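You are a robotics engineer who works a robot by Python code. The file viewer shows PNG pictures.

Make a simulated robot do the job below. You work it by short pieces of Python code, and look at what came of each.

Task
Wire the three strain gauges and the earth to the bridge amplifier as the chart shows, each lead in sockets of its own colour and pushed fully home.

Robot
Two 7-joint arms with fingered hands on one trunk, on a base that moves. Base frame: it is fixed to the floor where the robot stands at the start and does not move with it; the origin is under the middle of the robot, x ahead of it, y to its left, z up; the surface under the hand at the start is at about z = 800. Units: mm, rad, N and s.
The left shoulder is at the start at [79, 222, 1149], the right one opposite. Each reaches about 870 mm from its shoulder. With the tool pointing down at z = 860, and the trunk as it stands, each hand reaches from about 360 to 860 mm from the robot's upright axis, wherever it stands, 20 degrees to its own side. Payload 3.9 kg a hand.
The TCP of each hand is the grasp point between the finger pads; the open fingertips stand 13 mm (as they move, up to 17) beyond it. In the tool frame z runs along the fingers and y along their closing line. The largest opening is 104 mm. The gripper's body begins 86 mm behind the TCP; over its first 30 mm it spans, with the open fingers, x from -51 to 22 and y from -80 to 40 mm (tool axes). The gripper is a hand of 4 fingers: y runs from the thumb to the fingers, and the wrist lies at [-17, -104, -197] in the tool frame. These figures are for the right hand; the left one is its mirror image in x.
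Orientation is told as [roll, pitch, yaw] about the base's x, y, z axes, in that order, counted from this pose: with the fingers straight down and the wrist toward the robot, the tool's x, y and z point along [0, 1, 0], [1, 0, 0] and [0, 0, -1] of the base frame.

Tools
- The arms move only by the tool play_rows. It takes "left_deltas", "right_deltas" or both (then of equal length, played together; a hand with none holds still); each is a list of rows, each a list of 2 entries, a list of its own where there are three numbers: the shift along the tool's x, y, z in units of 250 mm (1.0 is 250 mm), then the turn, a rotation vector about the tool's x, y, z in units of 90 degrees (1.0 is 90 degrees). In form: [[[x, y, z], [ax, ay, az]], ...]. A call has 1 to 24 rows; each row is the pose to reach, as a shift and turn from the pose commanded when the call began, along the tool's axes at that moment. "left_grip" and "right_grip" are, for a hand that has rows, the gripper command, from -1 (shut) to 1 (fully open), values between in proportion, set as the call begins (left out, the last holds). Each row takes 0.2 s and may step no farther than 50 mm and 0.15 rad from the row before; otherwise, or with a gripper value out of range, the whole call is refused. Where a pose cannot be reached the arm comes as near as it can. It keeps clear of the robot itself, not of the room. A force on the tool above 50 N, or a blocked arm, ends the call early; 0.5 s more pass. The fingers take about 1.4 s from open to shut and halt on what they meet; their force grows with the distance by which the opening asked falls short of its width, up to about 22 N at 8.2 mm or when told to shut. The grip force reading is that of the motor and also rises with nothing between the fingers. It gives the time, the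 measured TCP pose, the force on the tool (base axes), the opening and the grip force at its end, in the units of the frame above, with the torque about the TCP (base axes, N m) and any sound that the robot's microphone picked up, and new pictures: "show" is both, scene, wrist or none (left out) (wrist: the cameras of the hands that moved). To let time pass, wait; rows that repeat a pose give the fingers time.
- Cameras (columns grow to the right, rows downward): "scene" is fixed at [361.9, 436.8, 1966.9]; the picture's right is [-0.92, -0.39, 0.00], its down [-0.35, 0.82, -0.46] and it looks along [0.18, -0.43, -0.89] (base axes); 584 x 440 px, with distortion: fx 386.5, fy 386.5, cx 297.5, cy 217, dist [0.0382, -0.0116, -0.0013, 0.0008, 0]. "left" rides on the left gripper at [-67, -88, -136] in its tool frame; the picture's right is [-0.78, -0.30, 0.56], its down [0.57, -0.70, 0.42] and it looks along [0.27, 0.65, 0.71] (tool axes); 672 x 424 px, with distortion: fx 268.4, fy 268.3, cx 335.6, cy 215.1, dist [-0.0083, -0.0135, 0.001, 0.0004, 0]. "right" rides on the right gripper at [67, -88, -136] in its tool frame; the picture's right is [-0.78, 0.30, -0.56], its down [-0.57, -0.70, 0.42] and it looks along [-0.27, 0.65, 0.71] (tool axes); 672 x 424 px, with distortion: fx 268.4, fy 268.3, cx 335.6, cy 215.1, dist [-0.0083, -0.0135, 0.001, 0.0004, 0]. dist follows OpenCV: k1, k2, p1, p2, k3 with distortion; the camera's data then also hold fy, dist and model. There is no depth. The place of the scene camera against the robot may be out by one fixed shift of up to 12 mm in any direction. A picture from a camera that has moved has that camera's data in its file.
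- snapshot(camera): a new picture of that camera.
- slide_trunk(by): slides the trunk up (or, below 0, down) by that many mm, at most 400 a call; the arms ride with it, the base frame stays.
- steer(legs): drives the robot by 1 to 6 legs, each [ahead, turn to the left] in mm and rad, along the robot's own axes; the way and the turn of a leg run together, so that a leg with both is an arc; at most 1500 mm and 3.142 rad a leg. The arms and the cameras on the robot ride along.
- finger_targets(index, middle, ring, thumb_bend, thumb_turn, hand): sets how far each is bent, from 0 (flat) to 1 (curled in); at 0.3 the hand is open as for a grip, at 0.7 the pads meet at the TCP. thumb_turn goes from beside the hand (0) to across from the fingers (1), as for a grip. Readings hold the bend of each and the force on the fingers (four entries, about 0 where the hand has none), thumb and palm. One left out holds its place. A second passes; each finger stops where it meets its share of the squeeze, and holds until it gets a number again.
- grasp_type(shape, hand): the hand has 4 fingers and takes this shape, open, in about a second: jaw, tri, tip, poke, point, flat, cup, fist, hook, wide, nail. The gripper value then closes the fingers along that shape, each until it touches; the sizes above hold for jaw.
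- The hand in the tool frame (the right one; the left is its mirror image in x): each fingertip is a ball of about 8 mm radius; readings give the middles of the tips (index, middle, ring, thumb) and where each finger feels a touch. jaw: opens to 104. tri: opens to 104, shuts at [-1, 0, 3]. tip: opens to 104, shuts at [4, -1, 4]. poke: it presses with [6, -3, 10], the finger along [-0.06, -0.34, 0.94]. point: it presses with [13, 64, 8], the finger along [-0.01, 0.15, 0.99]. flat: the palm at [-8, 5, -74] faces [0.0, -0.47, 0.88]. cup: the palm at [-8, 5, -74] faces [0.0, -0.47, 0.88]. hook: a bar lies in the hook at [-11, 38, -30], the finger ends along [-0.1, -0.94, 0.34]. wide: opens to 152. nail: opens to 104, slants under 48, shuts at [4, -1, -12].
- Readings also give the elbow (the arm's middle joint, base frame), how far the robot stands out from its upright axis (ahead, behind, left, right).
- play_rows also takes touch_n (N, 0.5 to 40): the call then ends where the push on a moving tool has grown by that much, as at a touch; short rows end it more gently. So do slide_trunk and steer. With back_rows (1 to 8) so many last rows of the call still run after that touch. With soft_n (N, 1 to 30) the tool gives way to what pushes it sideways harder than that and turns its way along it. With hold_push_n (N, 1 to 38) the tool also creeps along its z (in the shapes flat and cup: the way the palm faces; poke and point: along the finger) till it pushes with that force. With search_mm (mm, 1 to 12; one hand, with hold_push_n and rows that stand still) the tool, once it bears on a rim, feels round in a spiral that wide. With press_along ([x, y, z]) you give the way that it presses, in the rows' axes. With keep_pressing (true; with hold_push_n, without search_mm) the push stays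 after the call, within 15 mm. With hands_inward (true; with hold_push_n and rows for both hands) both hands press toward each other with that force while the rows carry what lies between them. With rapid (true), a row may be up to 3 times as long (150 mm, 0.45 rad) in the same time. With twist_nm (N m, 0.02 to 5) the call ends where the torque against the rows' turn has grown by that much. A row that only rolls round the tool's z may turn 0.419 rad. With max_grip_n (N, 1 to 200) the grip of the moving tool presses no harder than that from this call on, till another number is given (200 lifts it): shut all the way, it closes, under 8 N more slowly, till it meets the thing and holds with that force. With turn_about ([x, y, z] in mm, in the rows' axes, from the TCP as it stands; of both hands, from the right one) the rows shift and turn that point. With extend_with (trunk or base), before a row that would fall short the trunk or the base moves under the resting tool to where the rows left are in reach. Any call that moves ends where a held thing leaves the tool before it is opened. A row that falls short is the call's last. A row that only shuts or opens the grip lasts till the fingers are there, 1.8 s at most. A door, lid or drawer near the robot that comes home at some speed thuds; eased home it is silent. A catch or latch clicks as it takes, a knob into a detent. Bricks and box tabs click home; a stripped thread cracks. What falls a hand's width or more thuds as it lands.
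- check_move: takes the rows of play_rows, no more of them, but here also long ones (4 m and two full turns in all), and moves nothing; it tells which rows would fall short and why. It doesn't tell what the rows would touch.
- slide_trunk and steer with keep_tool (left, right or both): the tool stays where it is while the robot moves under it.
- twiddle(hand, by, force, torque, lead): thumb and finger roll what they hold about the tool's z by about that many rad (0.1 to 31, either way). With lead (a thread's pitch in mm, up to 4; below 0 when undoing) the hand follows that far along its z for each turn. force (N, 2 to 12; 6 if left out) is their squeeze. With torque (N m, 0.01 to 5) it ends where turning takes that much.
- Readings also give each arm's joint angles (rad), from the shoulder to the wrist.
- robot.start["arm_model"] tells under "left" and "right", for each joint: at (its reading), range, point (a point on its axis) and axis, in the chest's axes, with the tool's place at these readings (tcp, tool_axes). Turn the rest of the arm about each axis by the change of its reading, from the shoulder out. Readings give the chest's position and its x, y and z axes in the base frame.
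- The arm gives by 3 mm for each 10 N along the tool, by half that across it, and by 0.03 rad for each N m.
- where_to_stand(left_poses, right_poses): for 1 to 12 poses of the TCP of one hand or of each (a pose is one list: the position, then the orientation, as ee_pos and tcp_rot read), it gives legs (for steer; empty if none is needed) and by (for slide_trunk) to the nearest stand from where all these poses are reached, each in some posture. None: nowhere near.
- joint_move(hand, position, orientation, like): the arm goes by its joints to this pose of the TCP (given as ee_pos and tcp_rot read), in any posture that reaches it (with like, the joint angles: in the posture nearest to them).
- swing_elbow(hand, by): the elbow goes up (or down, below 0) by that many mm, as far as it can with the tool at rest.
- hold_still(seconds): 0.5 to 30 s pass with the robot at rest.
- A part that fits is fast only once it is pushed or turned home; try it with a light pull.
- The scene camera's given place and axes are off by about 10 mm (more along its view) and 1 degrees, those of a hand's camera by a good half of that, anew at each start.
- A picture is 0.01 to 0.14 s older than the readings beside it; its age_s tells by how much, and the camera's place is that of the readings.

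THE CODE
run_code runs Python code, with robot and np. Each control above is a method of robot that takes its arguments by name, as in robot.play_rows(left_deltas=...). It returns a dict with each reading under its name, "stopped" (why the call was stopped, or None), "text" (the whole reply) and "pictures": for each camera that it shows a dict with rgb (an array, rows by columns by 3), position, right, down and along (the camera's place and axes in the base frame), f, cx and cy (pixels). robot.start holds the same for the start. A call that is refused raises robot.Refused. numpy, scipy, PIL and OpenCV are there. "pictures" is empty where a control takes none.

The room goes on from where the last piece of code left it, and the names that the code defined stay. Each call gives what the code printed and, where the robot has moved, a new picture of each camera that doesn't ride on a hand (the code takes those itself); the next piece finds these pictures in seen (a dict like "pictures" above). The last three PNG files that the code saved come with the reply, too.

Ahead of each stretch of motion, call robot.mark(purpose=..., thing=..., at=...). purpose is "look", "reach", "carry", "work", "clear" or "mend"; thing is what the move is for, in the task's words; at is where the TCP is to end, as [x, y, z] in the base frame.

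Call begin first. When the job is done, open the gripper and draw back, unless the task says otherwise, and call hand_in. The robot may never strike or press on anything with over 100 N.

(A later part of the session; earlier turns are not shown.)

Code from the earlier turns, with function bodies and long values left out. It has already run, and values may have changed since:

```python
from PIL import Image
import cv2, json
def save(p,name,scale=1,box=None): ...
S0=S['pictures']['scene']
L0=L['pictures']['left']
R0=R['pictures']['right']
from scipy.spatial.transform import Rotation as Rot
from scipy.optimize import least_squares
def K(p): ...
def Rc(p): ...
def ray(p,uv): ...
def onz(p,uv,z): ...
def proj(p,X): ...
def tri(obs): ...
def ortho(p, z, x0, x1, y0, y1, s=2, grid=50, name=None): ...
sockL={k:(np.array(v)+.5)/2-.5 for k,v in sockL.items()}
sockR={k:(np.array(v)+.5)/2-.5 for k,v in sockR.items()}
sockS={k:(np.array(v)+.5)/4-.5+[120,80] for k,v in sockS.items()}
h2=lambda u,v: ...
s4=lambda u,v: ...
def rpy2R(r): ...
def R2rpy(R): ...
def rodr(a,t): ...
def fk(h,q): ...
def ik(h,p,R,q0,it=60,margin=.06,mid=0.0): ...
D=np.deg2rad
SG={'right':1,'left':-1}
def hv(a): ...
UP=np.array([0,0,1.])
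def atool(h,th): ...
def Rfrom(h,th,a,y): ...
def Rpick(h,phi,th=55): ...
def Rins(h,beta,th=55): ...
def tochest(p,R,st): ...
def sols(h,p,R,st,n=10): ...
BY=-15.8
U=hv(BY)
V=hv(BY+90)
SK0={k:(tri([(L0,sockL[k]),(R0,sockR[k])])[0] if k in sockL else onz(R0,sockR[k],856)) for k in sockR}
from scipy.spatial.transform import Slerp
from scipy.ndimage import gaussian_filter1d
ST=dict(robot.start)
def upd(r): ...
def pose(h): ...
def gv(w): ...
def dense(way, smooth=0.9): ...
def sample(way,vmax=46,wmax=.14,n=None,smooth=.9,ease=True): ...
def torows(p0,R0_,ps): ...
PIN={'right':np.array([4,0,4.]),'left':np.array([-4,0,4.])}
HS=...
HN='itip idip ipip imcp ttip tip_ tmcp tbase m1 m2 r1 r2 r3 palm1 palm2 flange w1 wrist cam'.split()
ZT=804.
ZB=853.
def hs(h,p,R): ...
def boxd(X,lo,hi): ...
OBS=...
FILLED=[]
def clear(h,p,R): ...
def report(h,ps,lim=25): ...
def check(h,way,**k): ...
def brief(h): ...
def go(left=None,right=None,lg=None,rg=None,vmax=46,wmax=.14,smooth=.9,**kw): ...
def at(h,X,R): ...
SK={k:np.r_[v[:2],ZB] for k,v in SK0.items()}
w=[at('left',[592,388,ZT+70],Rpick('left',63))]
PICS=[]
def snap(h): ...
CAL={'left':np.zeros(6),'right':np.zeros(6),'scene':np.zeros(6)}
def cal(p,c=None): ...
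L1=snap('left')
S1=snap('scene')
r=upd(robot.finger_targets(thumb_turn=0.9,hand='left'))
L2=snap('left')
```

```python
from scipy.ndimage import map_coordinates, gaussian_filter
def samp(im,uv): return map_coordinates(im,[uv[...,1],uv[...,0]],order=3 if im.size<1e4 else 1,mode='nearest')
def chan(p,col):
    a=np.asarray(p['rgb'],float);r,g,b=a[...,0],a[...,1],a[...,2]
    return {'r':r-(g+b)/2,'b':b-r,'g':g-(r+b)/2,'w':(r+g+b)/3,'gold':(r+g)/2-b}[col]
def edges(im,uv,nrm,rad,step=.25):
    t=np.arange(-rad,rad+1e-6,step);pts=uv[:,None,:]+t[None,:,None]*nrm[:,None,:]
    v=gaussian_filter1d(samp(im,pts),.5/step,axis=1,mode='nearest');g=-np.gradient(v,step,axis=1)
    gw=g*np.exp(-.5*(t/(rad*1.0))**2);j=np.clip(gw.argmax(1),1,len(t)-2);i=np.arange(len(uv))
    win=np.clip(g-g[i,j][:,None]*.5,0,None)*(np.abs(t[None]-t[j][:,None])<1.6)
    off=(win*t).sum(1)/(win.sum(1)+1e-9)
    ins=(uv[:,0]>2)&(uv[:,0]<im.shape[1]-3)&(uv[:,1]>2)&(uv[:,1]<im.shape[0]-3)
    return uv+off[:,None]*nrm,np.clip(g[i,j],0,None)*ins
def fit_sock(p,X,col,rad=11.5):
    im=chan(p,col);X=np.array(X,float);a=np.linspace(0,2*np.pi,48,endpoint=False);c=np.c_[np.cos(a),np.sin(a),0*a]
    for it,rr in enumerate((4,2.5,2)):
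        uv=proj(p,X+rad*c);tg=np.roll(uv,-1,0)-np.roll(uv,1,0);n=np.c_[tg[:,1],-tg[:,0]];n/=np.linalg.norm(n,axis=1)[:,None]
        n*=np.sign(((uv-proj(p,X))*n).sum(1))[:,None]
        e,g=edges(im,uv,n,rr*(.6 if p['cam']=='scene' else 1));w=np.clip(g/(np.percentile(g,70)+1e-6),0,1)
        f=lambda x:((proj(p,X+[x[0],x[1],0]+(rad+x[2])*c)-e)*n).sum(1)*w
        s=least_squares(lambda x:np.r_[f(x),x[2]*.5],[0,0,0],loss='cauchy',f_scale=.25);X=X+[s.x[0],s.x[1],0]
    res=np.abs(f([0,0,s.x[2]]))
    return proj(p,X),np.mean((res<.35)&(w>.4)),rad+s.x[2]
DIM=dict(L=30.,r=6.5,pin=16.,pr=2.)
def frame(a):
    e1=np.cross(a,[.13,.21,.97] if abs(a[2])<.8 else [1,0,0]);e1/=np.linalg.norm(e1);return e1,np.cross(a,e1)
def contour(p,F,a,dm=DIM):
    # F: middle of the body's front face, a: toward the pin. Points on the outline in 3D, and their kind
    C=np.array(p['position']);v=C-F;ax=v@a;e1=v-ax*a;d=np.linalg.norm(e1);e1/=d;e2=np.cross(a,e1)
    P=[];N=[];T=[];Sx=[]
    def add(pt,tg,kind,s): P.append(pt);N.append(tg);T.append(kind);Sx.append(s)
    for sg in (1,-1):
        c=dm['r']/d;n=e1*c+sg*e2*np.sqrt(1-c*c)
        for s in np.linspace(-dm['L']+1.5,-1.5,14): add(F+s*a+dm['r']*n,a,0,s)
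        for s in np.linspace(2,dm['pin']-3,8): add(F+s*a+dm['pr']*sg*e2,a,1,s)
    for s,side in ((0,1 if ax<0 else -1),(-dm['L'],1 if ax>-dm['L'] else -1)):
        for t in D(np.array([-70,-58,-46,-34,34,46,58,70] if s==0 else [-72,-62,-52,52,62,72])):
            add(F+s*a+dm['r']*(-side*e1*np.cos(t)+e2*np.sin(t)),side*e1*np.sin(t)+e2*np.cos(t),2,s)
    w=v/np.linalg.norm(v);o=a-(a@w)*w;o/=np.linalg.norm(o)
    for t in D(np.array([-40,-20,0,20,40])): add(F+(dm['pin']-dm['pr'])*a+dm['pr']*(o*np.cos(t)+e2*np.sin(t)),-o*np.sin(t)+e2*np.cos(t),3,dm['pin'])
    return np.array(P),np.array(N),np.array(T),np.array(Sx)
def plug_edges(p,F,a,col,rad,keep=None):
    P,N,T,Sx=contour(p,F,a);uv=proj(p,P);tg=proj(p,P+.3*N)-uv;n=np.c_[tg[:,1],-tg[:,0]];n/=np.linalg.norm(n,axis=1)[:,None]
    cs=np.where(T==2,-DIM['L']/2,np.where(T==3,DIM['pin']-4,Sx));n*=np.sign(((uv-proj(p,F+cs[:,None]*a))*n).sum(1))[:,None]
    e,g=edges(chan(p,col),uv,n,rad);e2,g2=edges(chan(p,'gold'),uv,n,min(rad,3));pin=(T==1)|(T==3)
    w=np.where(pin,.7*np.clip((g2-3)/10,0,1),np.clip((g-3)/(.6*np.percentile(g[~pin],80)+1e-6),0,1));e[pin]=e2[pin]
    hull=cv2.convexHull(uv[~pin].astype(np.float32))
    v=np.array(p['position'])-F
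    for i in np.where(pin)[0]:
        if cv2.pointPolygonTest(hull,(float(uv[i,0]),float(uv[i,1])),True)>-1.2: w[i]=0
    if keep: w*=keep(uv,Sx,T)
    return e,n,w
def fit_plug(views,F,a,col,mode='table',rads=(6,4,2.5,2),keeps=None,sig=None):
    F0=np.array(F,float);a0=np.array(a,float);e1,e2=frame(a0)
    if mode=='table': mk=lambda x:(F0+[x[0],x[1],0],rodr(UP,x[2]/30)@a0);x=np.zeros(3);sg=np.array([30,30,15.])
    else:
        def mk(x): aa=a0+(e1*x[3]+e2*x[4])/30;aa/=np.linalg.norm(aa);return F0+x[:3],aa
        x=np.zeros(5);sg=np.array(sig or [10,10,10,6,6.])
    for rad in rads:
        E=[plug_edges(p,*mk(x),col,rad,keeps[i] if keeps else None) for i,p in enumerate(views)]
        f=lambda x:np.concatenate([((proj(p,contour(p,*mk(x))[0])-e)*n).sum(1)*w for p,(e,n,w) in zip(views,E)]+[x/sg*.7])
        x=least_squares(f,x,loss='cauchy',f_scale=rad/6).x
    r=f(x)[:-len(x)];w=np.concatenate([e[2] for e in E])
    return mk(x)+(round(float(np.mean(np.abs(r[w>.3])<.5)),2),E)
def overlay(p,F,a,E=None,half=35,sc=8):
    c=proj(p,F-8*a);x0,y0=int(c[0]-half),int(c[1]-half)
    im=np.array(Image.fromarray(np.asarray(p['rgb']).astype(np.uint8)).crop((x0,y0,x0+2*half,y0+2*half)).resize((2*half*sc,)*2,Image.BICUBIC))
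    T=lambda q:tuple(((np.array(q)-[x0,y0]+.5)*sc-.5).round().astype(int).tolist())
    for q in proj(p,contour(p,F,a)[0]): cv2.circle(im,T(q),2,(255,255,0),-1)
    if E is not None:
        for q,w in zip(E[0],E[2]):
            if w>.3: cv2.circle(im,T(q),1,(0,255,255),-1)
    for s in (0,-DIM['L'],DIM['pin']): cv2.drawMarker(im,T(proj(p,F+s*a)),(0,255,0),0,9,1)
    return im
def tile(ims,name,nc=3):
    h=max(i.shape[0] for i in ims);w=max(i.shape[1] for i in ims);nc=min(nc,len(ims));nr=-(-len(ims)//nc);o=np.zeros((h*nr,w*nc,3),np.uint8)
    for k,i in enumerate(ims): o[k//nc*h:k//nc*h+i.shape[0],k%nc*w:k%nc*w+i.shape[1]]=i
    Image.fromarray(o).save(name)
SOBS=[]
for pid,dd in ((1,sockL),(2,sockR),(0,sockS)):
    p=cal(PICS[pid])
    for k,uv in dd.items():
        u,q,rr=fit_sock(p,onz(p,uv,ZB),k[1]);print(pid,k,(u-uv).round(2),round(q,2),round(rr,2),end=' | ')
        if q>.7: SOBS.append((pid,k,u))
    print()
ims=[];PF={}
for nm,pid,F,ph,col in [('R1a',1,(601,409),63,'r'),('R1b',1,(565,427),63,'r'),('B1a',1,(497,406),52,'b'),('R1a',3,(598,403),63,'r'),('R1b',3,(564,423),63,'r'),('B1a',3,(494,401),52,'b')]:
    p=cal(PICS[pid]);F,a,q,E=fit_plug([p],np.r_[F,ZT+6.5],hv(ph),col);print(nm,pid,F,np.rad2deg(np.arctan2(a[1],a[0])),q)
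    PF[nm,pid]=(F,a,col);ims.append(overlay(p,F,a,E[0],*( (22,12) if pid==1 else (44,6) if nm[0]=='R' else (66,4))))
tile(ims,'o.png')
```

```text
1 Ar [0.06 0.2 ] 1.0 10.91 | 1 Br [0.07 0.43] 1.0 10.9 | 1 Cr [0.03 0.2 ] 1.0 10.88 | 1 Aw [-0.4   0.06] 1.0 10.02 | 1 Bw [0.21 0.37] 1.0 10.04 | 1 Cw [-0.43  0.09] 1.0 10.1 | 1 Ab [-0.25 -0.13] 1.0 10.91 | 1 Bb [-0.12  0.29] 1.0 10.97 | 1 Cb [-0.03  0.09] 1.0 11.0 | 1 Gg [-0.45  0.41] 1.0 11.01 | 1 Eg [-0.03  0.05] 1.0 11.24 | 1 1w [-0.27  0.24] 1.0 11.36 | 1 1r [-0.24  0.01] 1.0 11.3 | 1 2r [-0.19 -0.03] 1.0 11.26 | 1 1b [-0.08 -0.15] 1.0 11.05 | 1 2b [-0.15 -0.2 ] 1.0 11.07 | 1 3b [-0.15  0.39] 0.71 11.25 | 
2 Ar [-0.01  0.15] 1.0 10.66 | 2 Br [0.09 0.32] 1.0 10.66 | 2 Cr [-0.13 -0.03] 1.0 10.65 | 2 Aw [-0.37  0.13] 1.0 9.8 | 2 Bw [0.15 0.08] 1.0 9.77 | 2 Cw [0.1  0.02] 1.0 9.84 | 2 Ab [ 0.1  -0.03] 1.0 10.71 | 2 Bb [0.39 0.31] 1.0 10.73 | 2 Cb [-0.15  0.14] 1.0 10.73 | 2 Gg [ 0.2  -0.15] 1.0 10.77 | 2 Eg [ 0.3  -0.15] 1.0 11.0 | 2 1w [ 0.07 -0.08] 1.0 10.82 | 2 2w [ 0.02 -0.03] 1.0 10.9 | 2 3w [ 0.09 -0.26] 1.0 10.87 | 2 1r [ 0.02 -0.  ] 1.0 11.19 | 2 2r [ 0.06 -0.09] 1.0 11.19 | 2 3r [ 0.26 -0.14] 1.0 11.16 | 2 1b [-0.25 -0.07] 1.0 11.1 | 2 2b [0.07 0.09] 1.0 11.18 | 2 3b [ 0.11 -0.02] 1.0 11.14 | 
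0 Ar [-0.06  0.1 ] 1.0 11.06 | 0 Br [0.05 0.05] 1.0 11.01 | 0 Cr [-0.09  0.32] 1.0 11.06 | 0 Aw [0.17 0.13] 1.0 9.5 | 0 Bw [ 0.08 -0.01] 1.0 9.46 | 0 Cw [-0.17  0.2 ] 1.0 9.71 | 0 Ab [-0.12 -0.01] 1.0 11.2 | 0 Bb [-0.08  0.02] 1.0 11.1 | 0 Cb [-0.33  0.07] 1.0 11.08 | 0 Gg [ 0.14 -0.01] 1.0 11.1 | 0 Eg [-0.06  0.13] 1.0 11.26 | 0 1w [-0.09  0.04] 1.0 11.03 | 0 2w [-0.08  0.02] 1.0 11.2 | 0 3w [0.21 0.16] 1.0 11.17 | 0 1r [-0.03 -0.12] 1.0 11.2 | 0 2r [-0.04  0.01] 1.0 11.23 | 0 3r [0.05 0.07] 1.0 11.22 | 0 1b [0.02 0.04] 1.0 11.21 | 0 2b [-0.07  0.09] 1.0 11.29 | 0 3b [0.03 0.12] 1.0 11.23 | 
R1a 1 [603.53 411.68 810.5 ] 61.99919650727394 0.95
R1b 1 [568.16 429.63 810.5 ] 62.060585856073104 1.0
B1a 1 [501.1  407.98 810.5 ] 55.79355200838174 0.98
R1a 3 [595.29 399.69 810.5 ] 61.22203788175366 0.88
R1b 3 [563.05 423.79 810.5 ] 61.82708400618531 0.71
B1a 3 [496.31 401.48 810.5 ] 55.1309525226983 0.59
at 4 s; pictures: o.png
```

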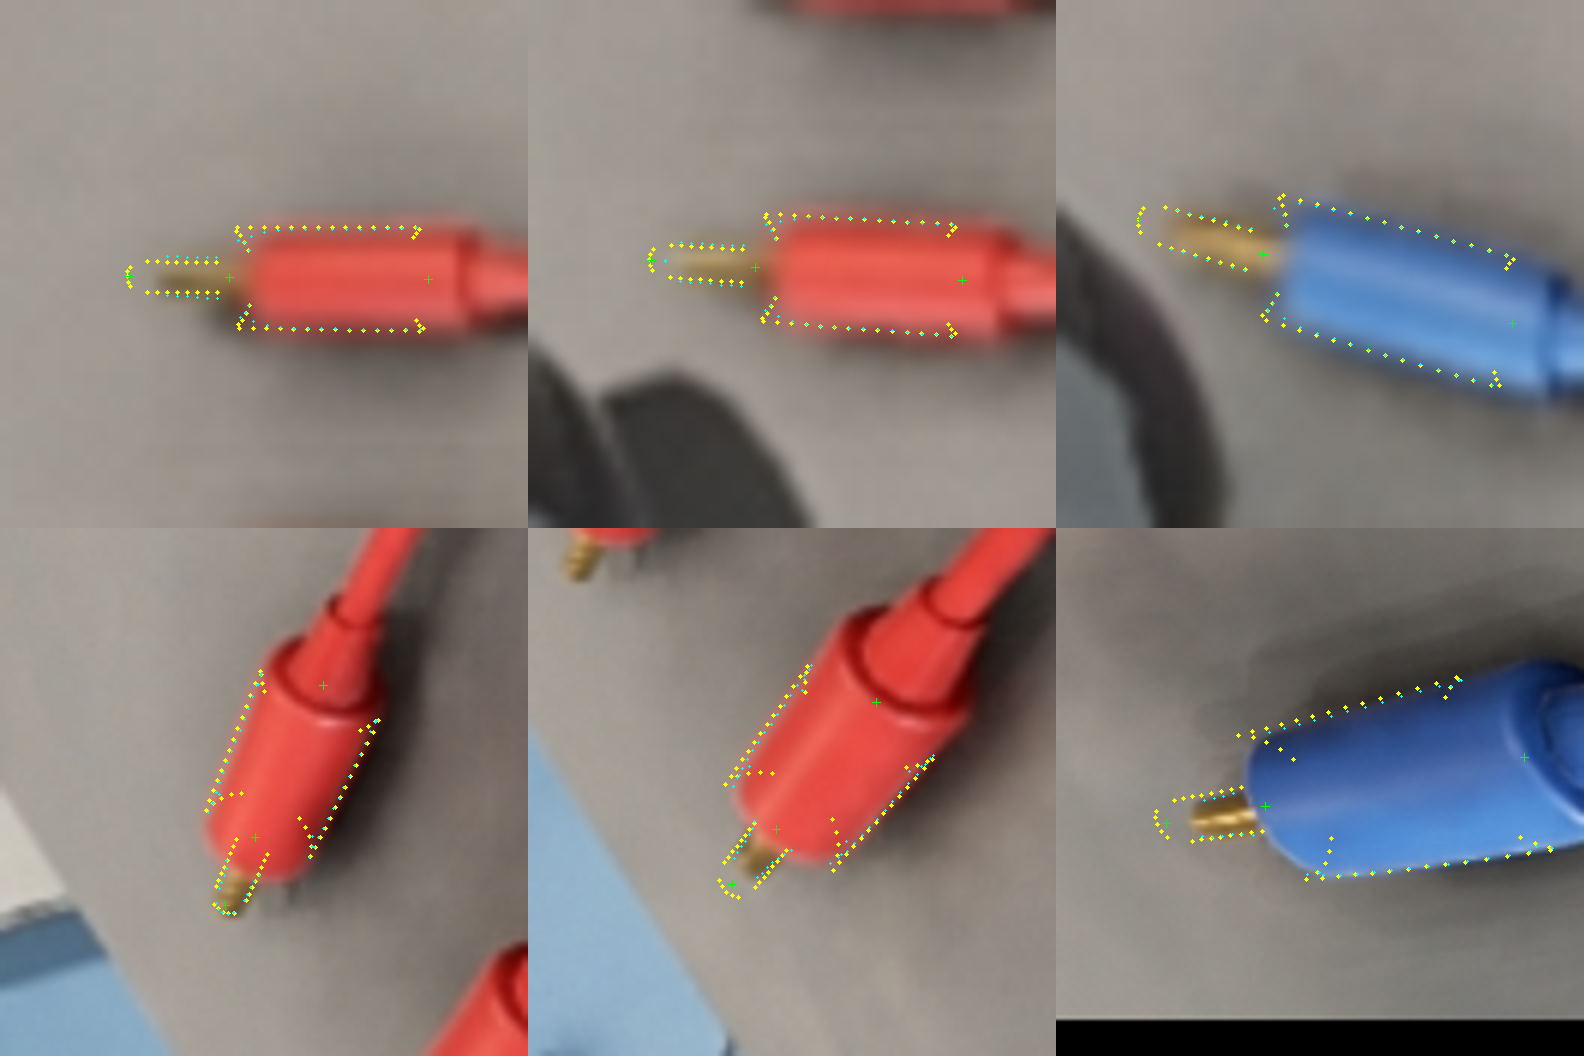

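```python
def contour(p,F,a,dm=DIM):
    C=np.array(p['position']);v=C-F;ax=v@a;e1=v-ax*a;d=np.linalg.norm(e1);e1/=d;e2=np.cross(a,e1)
    P=[];N=[];T=[];Sx=[]
    def add(pt,tg,kind,s): P.append(pt);N.append(tg);T.append(kind);Sx.append(s)
    for sg in (1,-1):
        c=dm['r']/d;n=e1*c+sg*e2*np.sqrt(1-c*c)
        for s in np.linspace(-dm['L']+1.5,-1.5,14): add(F+s*a+dm['r']*n,a,0,s)
        for s in np.linspace(2,dm['pin']-3,8): add(F+s*a+dm['pr']*sg*e2,a,1,s)
    for s,side in ((0,-1 if ax<0 else 1),(-dm['L'],-1 if ax>-dm['L'] else 1)):
        for t in D(np.array([-62,-52,-42,-32,32,42,52,62] if s==0 else [-66,-58,-50,50,58,66])):
            add(F+(s+(-.3 if s==0 else .3))*a+(dm['r']-.2)*(-side*e1*np.cos(t)+e2*np.sin(t)),side*e1*np.sin(t)+e2*np.cos(t),2,s)
    w=v/np.linalg.norm(v);o=a-(a@w)*w;o/=np.linalg.norm(o)
    for t in D(np.array([-40,-20,0,20,40])): add(F+(dm['pin']-dm['pr'])*a+dm['pr']*(o*np.cos(t)+e2*np.sin(t)),-o*np.sin(t)+e2*np.cos(t),3,dm['pin'])
    return np.array(P),np.array(N),np.array(T),np.array(Sx)
ims=[];PF={}
for nm,pid,F,ph,col in [('R1a',1,(601,409),63,'r'),('R1b',1,(565,427),63,'r'),('B1a',1,(499,405),55,'b'),('R1a',3,(596,401),62,'r'),('R1b',3,(561,421),62,'r'),('B1a',3,(494,398),55,'b')]:
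    p=cal(PICS[pid]);F,a,q,E=fit_plug([p],np.r_[F,ZT+6.5],hv(ph),col);print(nm,pid,F,np.rad2deg(np.arctan2(a[1],a[0])),q)
    PF[nm,pid]=(F,a,col);ims.append(overlay(p,F,a,E[0],*( (22,12) if pid==1 else (44,6) if nm[0]=='R' else (66,4))))
tile(ims,'o.png')
```

```text
R1a 1 [600.54 406.33 810.5 ] 62.474870458527846 1.0
R1b 1 [565.5  424.63 810.5 ] 62.07599348243078 1.0
B1a 1 [498.36 403.96 810.5 ] 55.77372717361029 1.0
R1a 3 [594.99 399.32 810.5 ] 61.453439348297806 0.98
R1b 3 [559.95 417.83 810.5 ] 61.475726709392355 0.82
B1a 3 [492.85 396.78 810.5 ] 55.74987399951683 0.59
at 4 s; pictures: o.png
```

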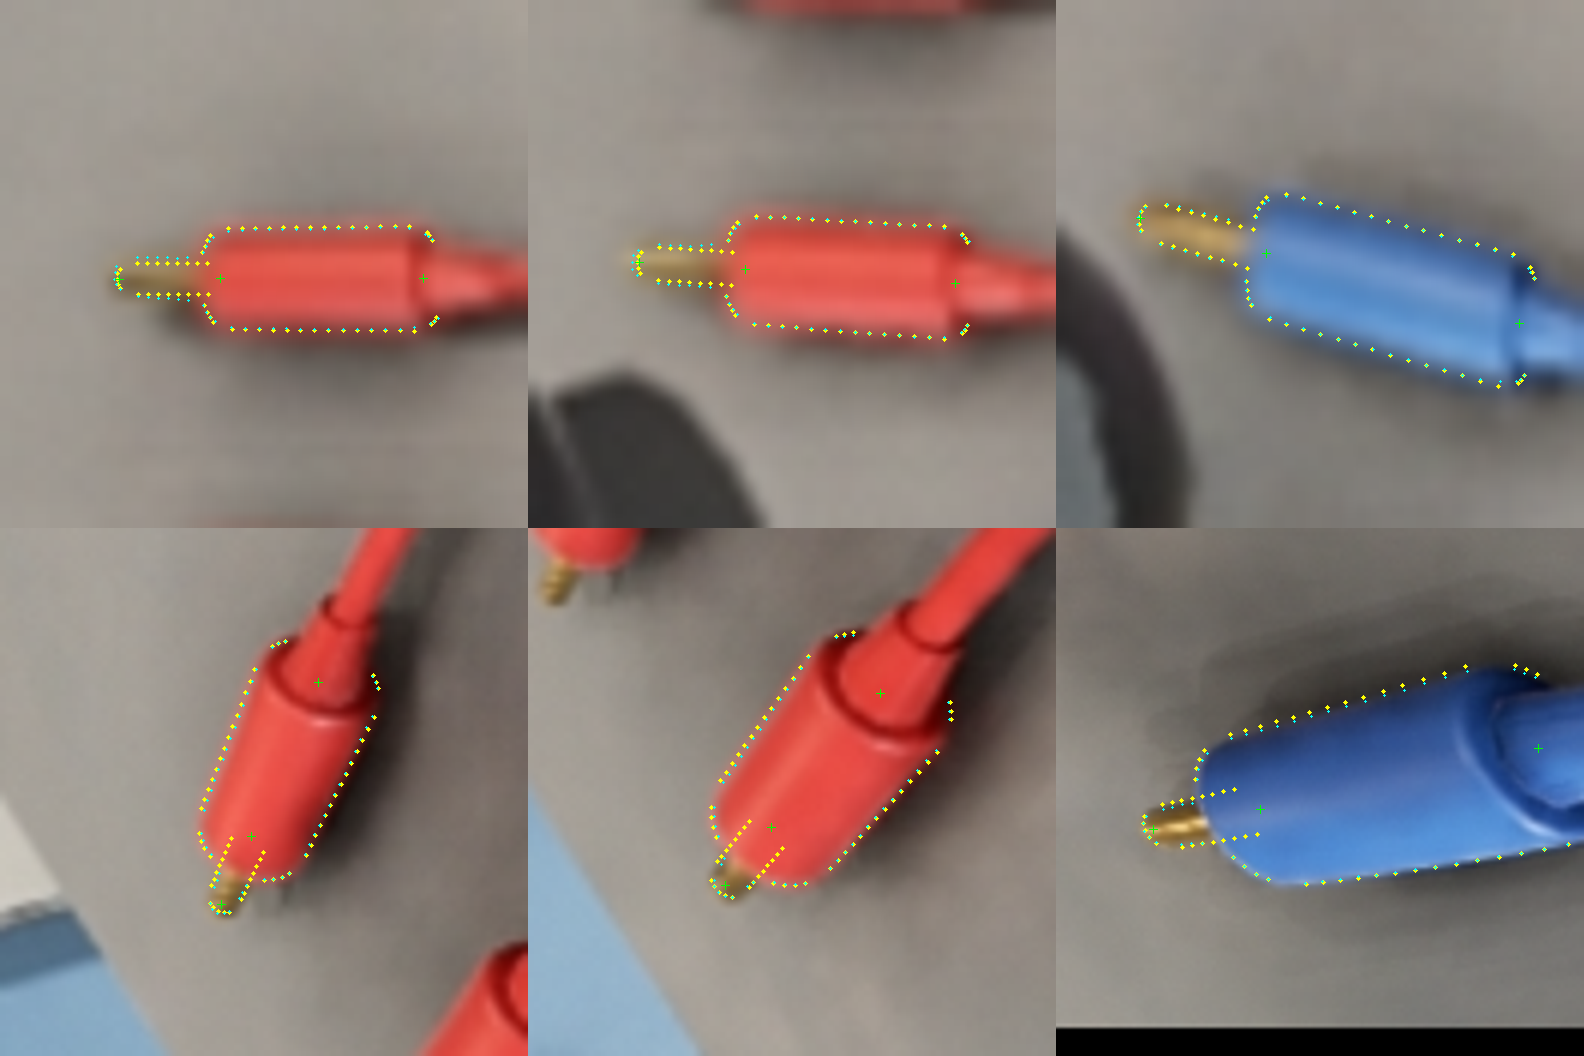

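```python
POBS=[] # (pic id, plug name, uv rear, uv tip, sigma)
def addp(nm,pid,F,a,sg=.25): p=cal(PICS[pid]);POBS.append((pid,nm,proj(p,F-30*a),proj(p,F+14*a),sg));PL0.setdefault(nm,np.r_[F[:2],np.arctan2(a[1],a[0])])
PL0={}
for (nm,pid),(F,a,col) in PF.items(): addp(nm,pid,F,a,.25 if pid==1 else .5)
print([ (p['id'],p['cam']) for p in PICS])
ims=[]
for nm,pid,F,ph,col in [('B3a',1,(535,158),68,'b'),('B3b',1,(490,179),68,'b'),('B2a',1,(442,162),-90,'b'),('B2b',1,(405,162),-90,'b'),('B3a',2,(541,166),68,'b'),('R2a',2,(420,-93),-106,'r'),('R2b',2,(386,-61),-104,'r'),
   ('R1a',0,(603,385),63,'r'),('R1b',0,(569,404),63,'r'),('B1a',0,(503,384),55,'b'),('B3a',4,(545,144),68,'b'),('B3b',4,(499,163),68,'b'),('R2a',4,(423,-113),-106,'r'),('R2b',4,(388,-79),-104,'r')]:
    p=cal(PICS[pid]);F,a,q,E=fit_plug([p],np.r_[F,ZT+6.5],hv(ph),col,rads=(3,2,1.5,1.5) if p['cam']=='scene' else (6,4,2.5,2));print(nm,pid,F,round(np.rad2deg(np.arctan2(a[1],a[0])),1),q)
    addp(nm,pid,F,a,.3);ims.append(overlay(p,F,a,E[0],*((13,12) if p['cam']=='scene' else (31,5))))
tile(ims,'o.png',5)
GRID={}
for i,c in enumerate('ABC'):
    for j,k in enumerate('bwr'): GRID[c+k]=(0,j,-i,0)
GRID['Gg']=(0,0,-2,-1);GRID['Eg']=(1,0,0,1)
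for i,c in enumerate('123'):
    for j,k in enumerate('wrb'): GRID[c+k]=(1,j,-i,0)
def sockpos(g):
    # g: xA,yA,x1,y1,z,yaw0,yaw1,pitch,earth gap
    return {k:np.r_[g[2*b:2*b+2],g[4]]+hv(g[5+b])*j*g[7]+hv(g[5+b]+90)*(i*g[7]+e*g[8]) for k,(b,j,i,e) in GRID.items()}
G0=np.array([700,185,631,-49,853,BY,BY,42,46.])
TOBS=[(3,np.array([-8.9,19.6,3.8]),np.array([334.0,243.2]),1.5)]
ZTOBS=[];ZBOBS=[];SKOBS=[]
def ba(verbose=True):
    global G0,ZT,ZB,SK
    names=sorted({o[1] for o in POBS});pids=sorted({o[0] for o in SOBS+POBS if PICS[o[0]]['cam']!='scene'})
    x0=np.r_[CAL['left'],CAL['right'],CAL['scene'],G0,ZT,np.concatenate([PL0[n] for n in names]),np.zeros(6*len(pids))];o1=28+3*len(names)
    so={}
    for pid,k,uv in SOBS: so.setdefault(pid,[]).append((k,uv))
    def f(x,parts=False):
        C={'left':x[:6],'right':x[6:12],'scene':x[12:18]};sk=sockpos(x[18:27]);zt=x[27]
        cs={}
        def cam(pid):
            if pid not in cs:
                c=C[PICS[pid]['cam']]
                if pid in pids: i=o1+6*pids.index(pid);c=c+x[i:i+6]
                cs[pid]=cal(PICS[pid],c)
            return cs[pid]
        A=[((proj(cam(pid),np.array([sk[k] for k,_ in l]))-np.array([u for _,u in l]))/.15).ravel() for pid,l in so.items()];B=[]
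        for pid,nm,u0,u1,sg in POBS:
            q=x[28+3*names.index(nm):][:3];F=np.r_[q[:2],zt+6.5];a=np.array([np.cos(q[2]),np.sin(q[2]),0])
            B.append(((proj(cam(pid),np.array([F-30*a,F+14*a]))-[u0,u1])/sg).ravel())
        Tt=[(proj(cal(PICS[pid],C[PICS[pid]['cam']]),PICS[pid]['tcp'][0]+PICS[pid]['tcp'][1]@t)-uv)/sg for pid,t,uv,sg in TOBS]
        pr=[x[:6]/[3,3,3,7,7,7],x[6:12]/[3,3,3,7,7,7],x[12:18]/[8,8,15,14,14,14],x[o1:]/np.tile([.4,.4,.4,1.2,1.2,1.2],len(pids)),[(x[23]-x[24])/.5],[(zt-z)/s for z,s in ZTOBS],[(x[22]-z)/s for z,s in ZBOBS]]+[(sk[k][:2]-xy)/s for k,xy,s in SKOBS]
        if parts: return A,B,Tt,pr
        return np.concatenate(A+B+Tt+pr)
    s=least_squares(f,x0,loss='soft_l1',f_scale=2,x_scale='jac',max_nfev=40);x=s.x
    sd=np.sqrt(np.diag(np.linalg.pinv(s.jac.T@s.jac)))
    for i,h in enumerate(CAL): CAL[h]=x[6*i:6*i+6]
    G0=x[18:27];ZT=x[27];ZB=G0[4];SK=sockpos(G0)
    for i,n in enumerate(names): PL0[n]=x[28+3*i:31+3*i]
    if verbose:
        for i,h in enumerate(CAL): print(h,CAL[h],'+-',sd[6*i:6*i+6])
        print('grid',G0,'+-',sd[18:27],'ZT',round(ZT,2),'+-',round(sd[27],2))
        A,B,Tt,pr=f(x,True);print('sock rms',{pid:round(float(np.sqrt(np.mean(a**2))*.15),2) for pid,a in zip(so,A)});print('plug',np.array([np.sqrt(np.mean(b**2)) for b in B]),'tips',Tt)
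        print('pose nuisance rms',np.sqrt(np.mean(x[o1:].reshape(-1,6)**2,0)))
ba()
for n,v in PL0.items(): print(n,v[:2],np.rad2deg(v[2]).round(1))
```

```text
[(0, 'scene'), (1, 'left'), (2, 'right'), (3, 'left'), (4, 'scene'), (5, 'left')]
B3a 1 [536.99 162.   810.5 ] 66.2 0.94
B3b 1 [491.89 181.84 810.5 ] 67.2 0.95
B2a 1 [444.86 165.28 810.5 ] -90.0 0.97
B2b 1 [407.68 166.1  810.5 ] -87.6 0.95
B3a 2 [540.65 161.52 810.5 ] 66.4 0.91
R2a 2 [420.73 -92.8  810.5 ] -106.3 1.0
R2b 2 [386.82 -61.42 810.5 ] -103.4 0.94
R1a 0 [605.01 388.17 810.5 ] 62.3 1.0
R1b 0 [570.23 405.98 810.5 ] 62.2 1.0
B1a 0 [503.96 385.7  810.5 ] 56.4 1.0
B3a 4 [542.86 145.05 810.5 ] 68.6 1.0
B3b 4 [498.35 164.83 810.5 ] 69.4 1.0
R2a 4 [ 423.04 -110.52  810.5 ] -106.6 1.0
R2b 4 [388.89 -78.32 810.5 ] -103.8 1.0
left [ 1.99 -0.28  9.62 -2.4   4.81 -3.22] +- [1.   0.96 1.69 2.42 2.33 2.78]
right [ 0.2   4.03  0.93 -3.12 -1.7   6.76] +- [1.64 1.55 1.79 2.78 2.46 2.73]
scene [-3.02  6.03 -2.28 -8.52  1.35  4.43] +- [4.52 4.16 2.61 3.28 3.72 3.3 ]
grid [702.89 185.38 636.79 -51.69 844.86 -15.58 -15.58  42.33  46.44] +- [1.68 0.97 1.9  1.38 1.18 0.2  0.2  0.12 0.16] ZT 799.21 +- 1.1
sock rms {1: 0.07, 2: 0.04, 0: 0.04}
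plug [0.74 0.64 0.8  0.58 0.48 0.43 0.49 0.41 0.3  0.29 0.5  0.25 0.33 0.11 0.24 0.51 1.15 0.81 0.16 0.33] tips [array([-2.07, -1.24])]
pose nuisance rms [0.15 0.1  0.36 0.24 0.21 0.32]
R1a [602.67 403.43] 62.2
R1b [567.82 421.68] 61.9
B1a [501.15 400.97] 55.9
B3a [540.17 161.37] 66.4
B3b [495.44 180.93] 67.6
B2a [448.86 164.28] -89.8
B2b [411.9 165. ] -87.5
R2a [417.71 -94.07] -106.7
R2b [383.78 -62.28] -103.8
at 4 s; pictures: o.png
```

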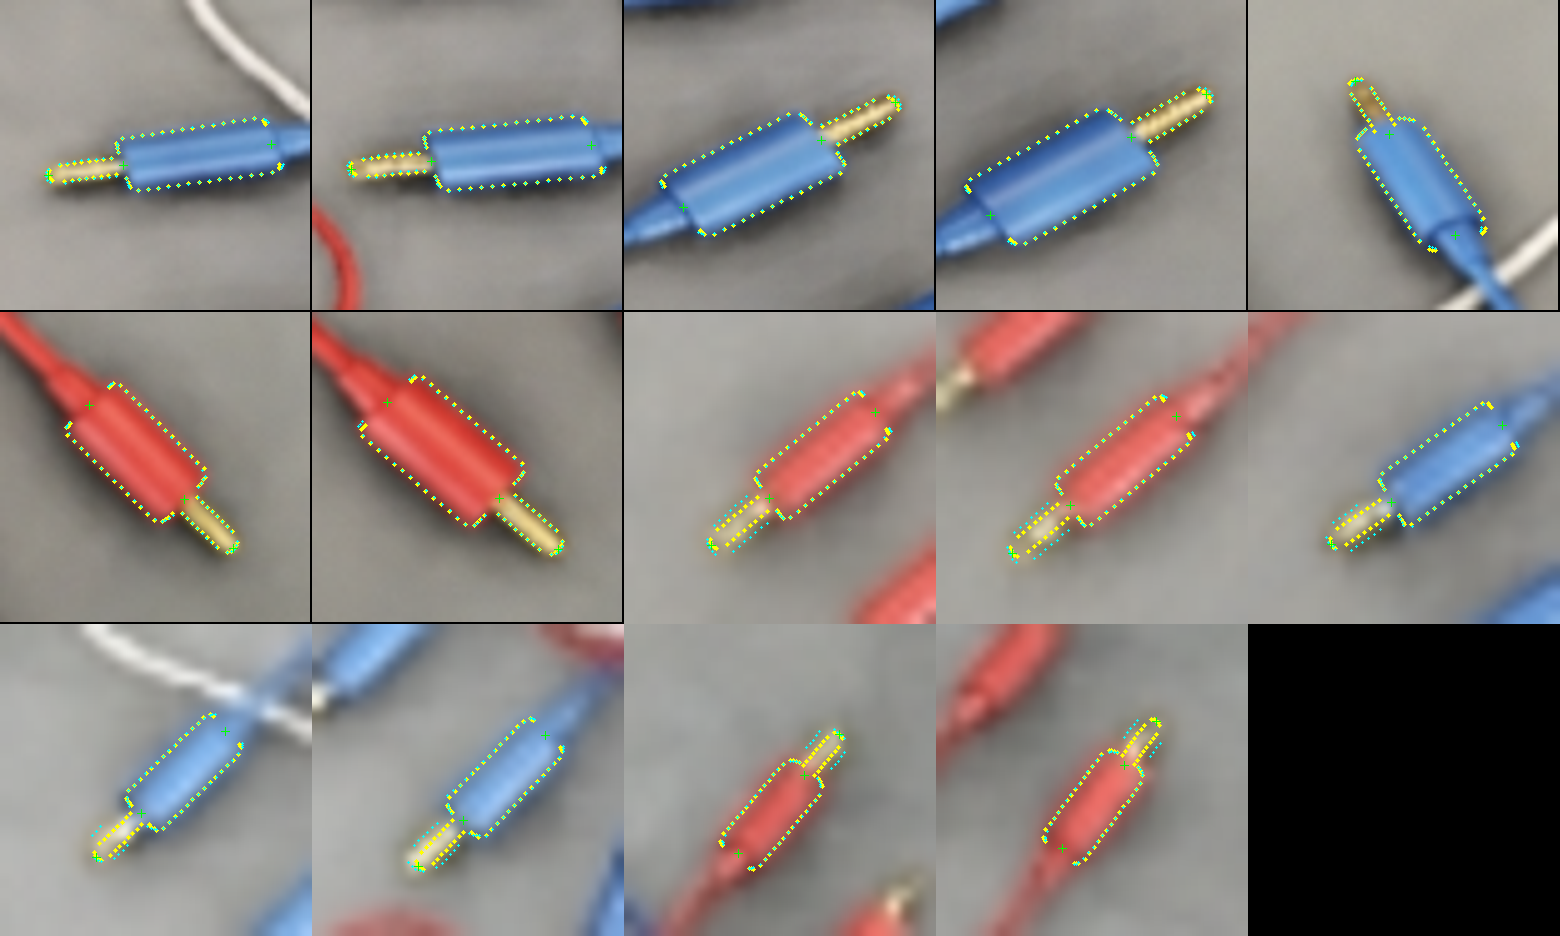

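```python
import inspect
PIN={'right':np.array([8.3,-1,3.6]),'left':np.array([-8.3,-1,3.6])}
HS[0]=[8.5,17,3.8,8];HS[4]=[8.5,-19,3.4,8];HS[1]=[10,27,-15,10];HS[5]=[8,-30,-18,11];HS[6]=[6,-42,-48,15]
HS[8]=[-11,28,-26,10];HS[9]=[-11,3,-28,9];HS[10]=[-33,26,-29,10];HS[11]=[-31,2,-34,9]
OBS['table']=([279,-1100,0],[1400,610,ZT]);OBS['boxes']=([563,15,0],[730,398,ZB])
r=upd(robot.finger_targets(thumb_turn=0.945,hand='left'));print(r['left_fingertips'],r['left_bend'])
q=PL0['R1a'];a=hv(np.rad2deg(q[2]));F=np.r_[q[:2],ZT+6.5];GR=20
Rp=Rpick('left',np.rad2deg(q[2]));G=F-GR*a
go(left=[at('left',np.r_[G[:2],ZT+30],Rp)],vmax=30)
L3=snap('left');save(L3,'l.png',5,(250,150,500,380))
F,a,qq,E=fit_plug([L3],F,a,'r');print(F,np.rad2deg(np.arctan2(a[1],a[0])),qq,L3['id']);tile([overlay(L3,F,a,E[0],50,8)],'o.png')
```

```text
[[-8.9, 19.6, 3.8], [11.5, -3.4, -46.3], [30.2, -7.3, -53.5], [-6.9, -22.6, 3.0]] [0.6, 0.93, 0.95, 0.59, 0.96]
left t 5.7 stop: None p [595.0, 386.0, 837.8] F [0.5, 0.1, -0.3] T [0.0, -0.03, 0.01] gap 28.2 grip 0.0 ff [0.0, 0.0, 0.0, 0.1, 0.0, 0.0] q [0.14, 1.066, -0.611, 1.911, -0.194, -0.953, 0.318]
   err [-0.05 -0.88 -0.27] [-0.04  0.15 -0.11]
[600.65 401.63 805.71] 59.70364256092446 0.69 6
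at 6 s; pictures: scene, l.png, o.png
```

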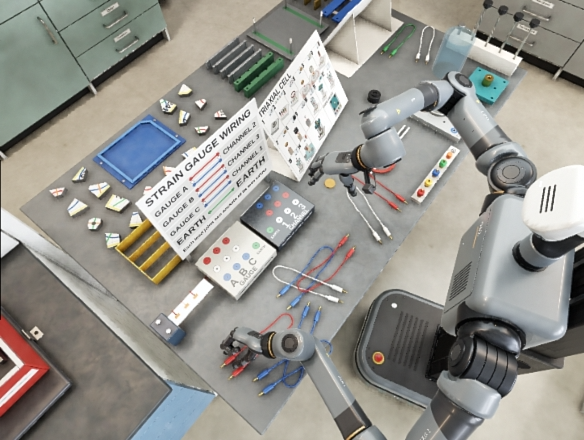

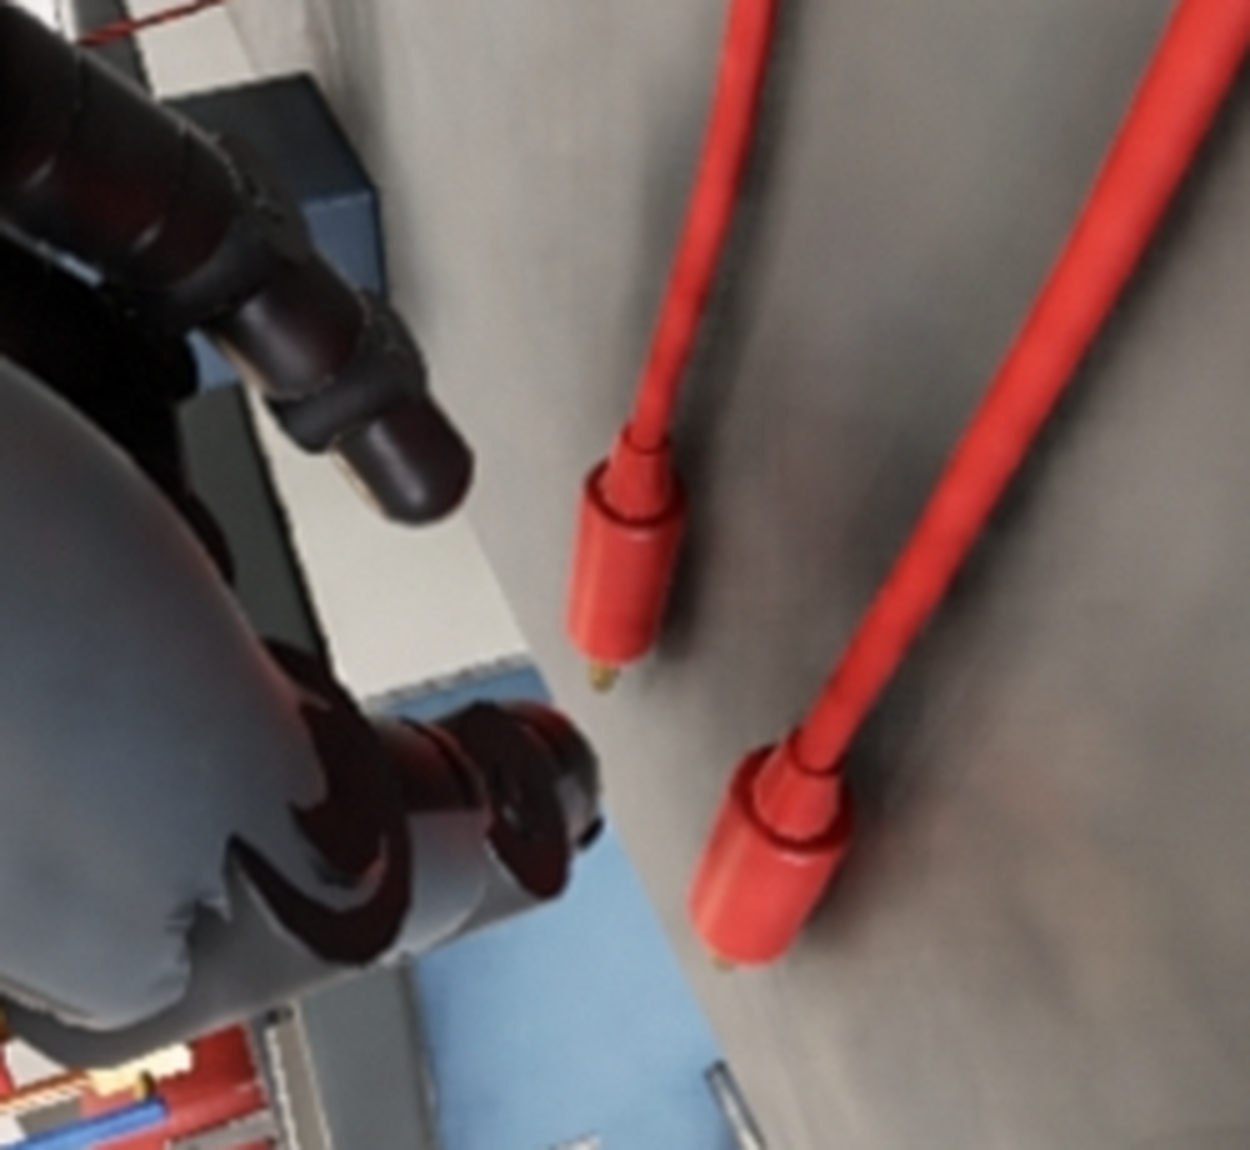

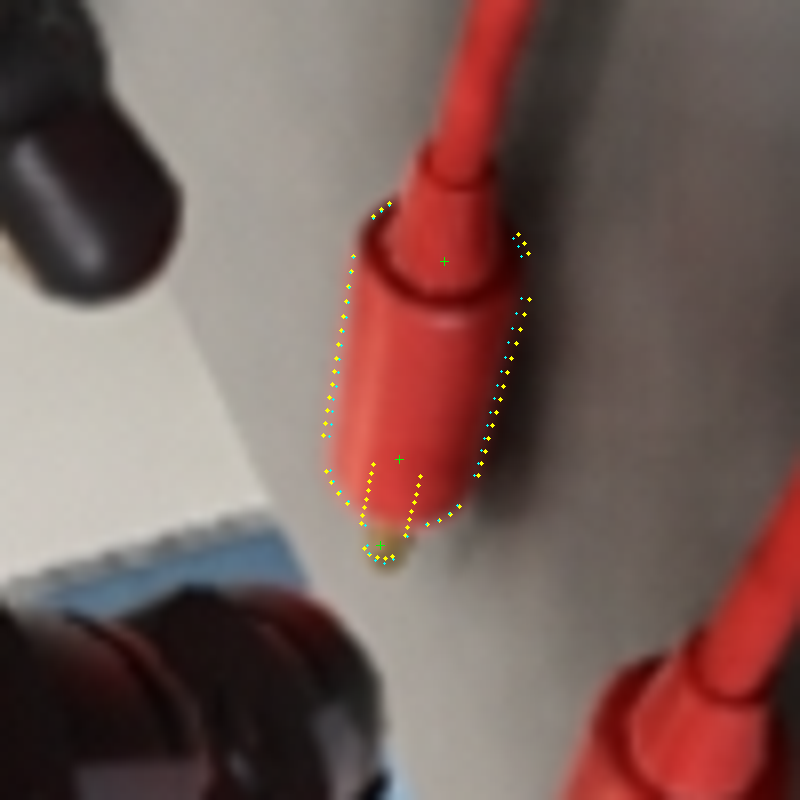

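```python
DIM.update(r=6.0,pin=17.)
import re
src=In_ba=None
def ba(verbose=True):
    global G0,ZT,ZB,SK
    names=sorted({o[1] for o in POBS});pids=sorted({o[0] for o in SOBS+POBS if PICS[o[0]]['cam']!='scene'})
    x0=np.r_[CAL['left'],CAL['right'],CAL['scene'],G0,ZT,np.concatenate([PL0[n] for n in names]),np.zeros(6*len(pids))];o1=28+3*len(names)
    so={}
    for pid,k,uv in SOBS: so.setdefault(pid,[]).append((k,uv))
    def f(x,parts=False):
        C={'left':x[:6],'right':x[6:12],'scene':x[12:18]};sk=sockpos(x[18:27]);zt=x[27]
        cs={}
        def cam(pid):
            if pid not in cs:
                c=C[PICS[pid]['cam']]
                if pid in pids: i=o1+6*pids.index(pid);c=c+x[i:i+6]
                cs[pid]=cal(PICS[pid],c)
            return cs[pid]
        A=[((proj(cam(pid),np.array([sk[k] for k,_ in l]))-np.array([u for _,u in l]))/.15).ravel() for pid,l in so.items()];B=[]
        for pid,nm,u0,u1,sg in POBS:
            q=x[28+3*names.index(nm):][:3];F=np.r_[q[:2],zt+6];a=np.array([np.cos(q[2]),np.sin(q[2]),0])
            B.append(((proj(cam(pid),np.array([F-30*a,F+14*a]))-[u0,u1])/sg).ravel())
        Tt=[(proj(cal(PICS[pid],C[PICS[pid]['cam']]),PICS[pid]['tcp'][0]+PICS[pid]['tcp'][1]@t)-uv)/sg for pid,t,uv,sg in TOBS]
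        pr=[x[:6]/[4,4,8,7,7,7],x[6:12]/[4,4,8,7,7,7],x[12:18]/[8,8,15,14,14,14],x[o1:]/np.tile([.4,.4,.4,1.2,1.2,1.2],len(pids)),[(x[23]-x[24])/.5],[(zt-z)/s for z,s in ZTOBS],[(x[22]-z)/s for z,s in ZBOBS]]+[(sk[k][:2]-xy)/s for k,xy,s in SKOBS]
        if parts: return A,B,Tt,pr
        return np.concatenate(A+B+Tt+pr)
    s=least_squares(f,x0,loss='soft_l1',f_scale=2,x_scale='jac',max_nfev=40);x=s.x
    sd=np.sqrt(np.diag(np.linalg.pinv(s.jac.T@s.jac)))
    for i,h in enumerate(CAL): CAL[h]=x[6*i:6*i+6]
    G0=x[18:27];ZT=x[27];ZB=G0[4];SK=sockpos(G0)
    OBS['table'][1][2]=ZT;OBS['boxes'][1][2]=ZB
    for i,n in enumerate(names): PL0[n]=x[28+3*i:31+3*i]
    if verbose:
        for i,h in enumerate(CAL): print(h,CAL[h],'+-',sd[6*i:6*i+6])
        print('grid',G0,'+-',sd[18:27],'ZT',round(ZT,2),'+-',round(sd[27],2))
        A,B,Tt,pr=f(x,True);print('sock rms',{pid:round(float(np.sqrt(np.mean(a**2))*.15),2) for pid,a in zip(so,A)});print('plug',np.array([np.sqrt(np.mean(b**2)) for b in B]),'tips',Tt)
        print('pose nuisance rms',np.sqrt(np.mean(x[o1:].reshape(-1,6)**2,0)))
def pl(n): q=PL0[n];return np.r_[q[:2],ZT+6],hv(np.rad2deg(q[2]))
POBS[:]=[o for o in POBS if o[0]!=3];ims=[]
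for nm,pid in [('R1a',3),('R1b',3),('B1a',3),('R1a',6),('R1b',6)]:
    p=cal(PICS[pid]);F,a,qq,E=fit_plug([p],*pl(nm),nm[0].lower(),mode='free',sig=[3,3,3,1,1]);print(nm,pid,F,a,qq);addp(nm,pid,F,a,.5);ims.append(overlay(p,F,a,E[0],50,5))
tile(ims,'o.png');ba()
F,a=pl('R1a');G=F-GR*a;Rp=Rpick('left',np.rad2deg(PL0['R1a'][2]));print(F,G)
go(left=[at('left',np.r_[G[:2],ZT+14],Rp)],vmax=15)
r=go(left=[at('left',np.r_[G[:2],ZT+4],Rp)],vmax=2,touch_n=2)
p,R=pose('left');print([p+R@np.array(t) for t in ST['left_fingertips']])
L4=snap('left');save(L4,'l.png',5,(250,150,500,380))
```

```text
R1a 3 [598.35 400.14 808.32] [ 0.48  0.87 -0.03] 0.98
R1b 3 [563.47 417.29 808.84] [ 0.48  0.88 -0.04] 0.98
B1a 3 [498.91 397.25 808.79] [ 0.55  0.83 -0.04] 0.89
R1a 6 [600.79 402.15 805.58] [ 0.49  0.87 -0.02] 1.0
R1b 6 [564.09 417.97 806.51] [ 0.48  0.88 -0.02] 1.0
left [ 1.94 -0.92 10.63 -2.63  4.94 -1.83] +- [1.   0.93 1.73 2.45 2.33 2.82]
right [ 0.04  3.9   1.88 -3.66 -1.19  7.74] +- [1.75 1.61 2.03 2.81 2.53 2.79]
scene [-3.81  5.3  -2.66 -9.06  1.47  5.59] +- [4.53 4.16 2.74 3.27 3.76 3.37]
grid [704.21 185.26 637.71 -51.98 843.84 -15.65 -15.64  42.38  46.49] +- [1.72 0.92 2.06 1.39 1.16 0.21 0.21 0.12 0.17] ZT 798.74 +- 1.05
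sock rms {1: 0.07, 2: 0.04, 0: 0.04}
plug [0.93 0.58 0.87 0.42 0.35 0.22 0.22 0.51 0.28 0.36 0.14 0.28 0.49 1.12 0.78 0.14 0.34 0.76 1.09 0.73 0.63 0.22] tips [array([-2.02, -0.52])]
pose nuisance rms [0.14 0.04 0.33 0.09 0.27 0.38]
[604.22 403.68 804.74] [594.81 386.03 804.74]
left t 6.6 stop: None p [595.9, 387.0, 821.0] F [-0.6, -0.4, 0.1] T [-0.02, -0.01, -0.01] gap 28.2 grip 0.1 ff [0.0, 0.0, 0.0, 0.1, 0.1, 0.0] q [0.145, 1.051, -0.639, 1.864, -0.229, -0.923, 0.349]
   err [-0.65 -0.16 -0.6 ] [-0.04  0.15  0.1 ]
left t 8.2 stop: stopped in row 5 (left hand): the force on the tool changed by as much as was asked; the commanded pose now lies on the row's line, as far along as the tool got p [597.8, 388.2, 817.3] F [-0.6, -0.2, 0.3] T [0.04, 0.0, 0.01] gap 27.7 grip 0.3 ff [0.8, 0.0, 0.1, 0.1, 0.0, 0.0] q [0.147, 1.042, -0.641, 1.852, -0.243, -0.916, 0.354]
   err [1.25 1.04 5.7 ] [ 0.08  0.02 -0.01]
time_s: 8.2
left_ee_pos: [597.8, 388.2, 817.3]
left_tcp_rot: [0.961, 0.001, -0.49]
left_contact_force: [-0.6, -0.2, 0.3]
left_wrist_torque: [0.04, 0.0, 0.01]
left_finger_gap: 27.7
left_grip_force: 0.3
left_shape: fingers
left_bend: [0.6, 0.93, 0.95, 0.59, 0.96]
left_finger forces: [0.8, 0.0, 0.1, 0. ... ands out: [633.0, 235.0, 541.0, 509.0]
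chest position: [-0.1, -0.2, 1146.8]
chest axes: [[1.0, 0.0, 0.0], [0.0, 1.0, 0.0], [0.0, 0.0, 1.0]]
stopped in row 5 (left hand): the force on the tool changed by as much as was asked; the commanded pose now lies on the row's line, as far along as the tool got
[array([614.15, 377.23, 807.81]), array([580.07, 362.11, 853.25]), array([578.91, 368.17, 872.7 ]), array([577.15, 397.52, 809.95])]
at 8 s; pictures: scene, o.png, l.png
```

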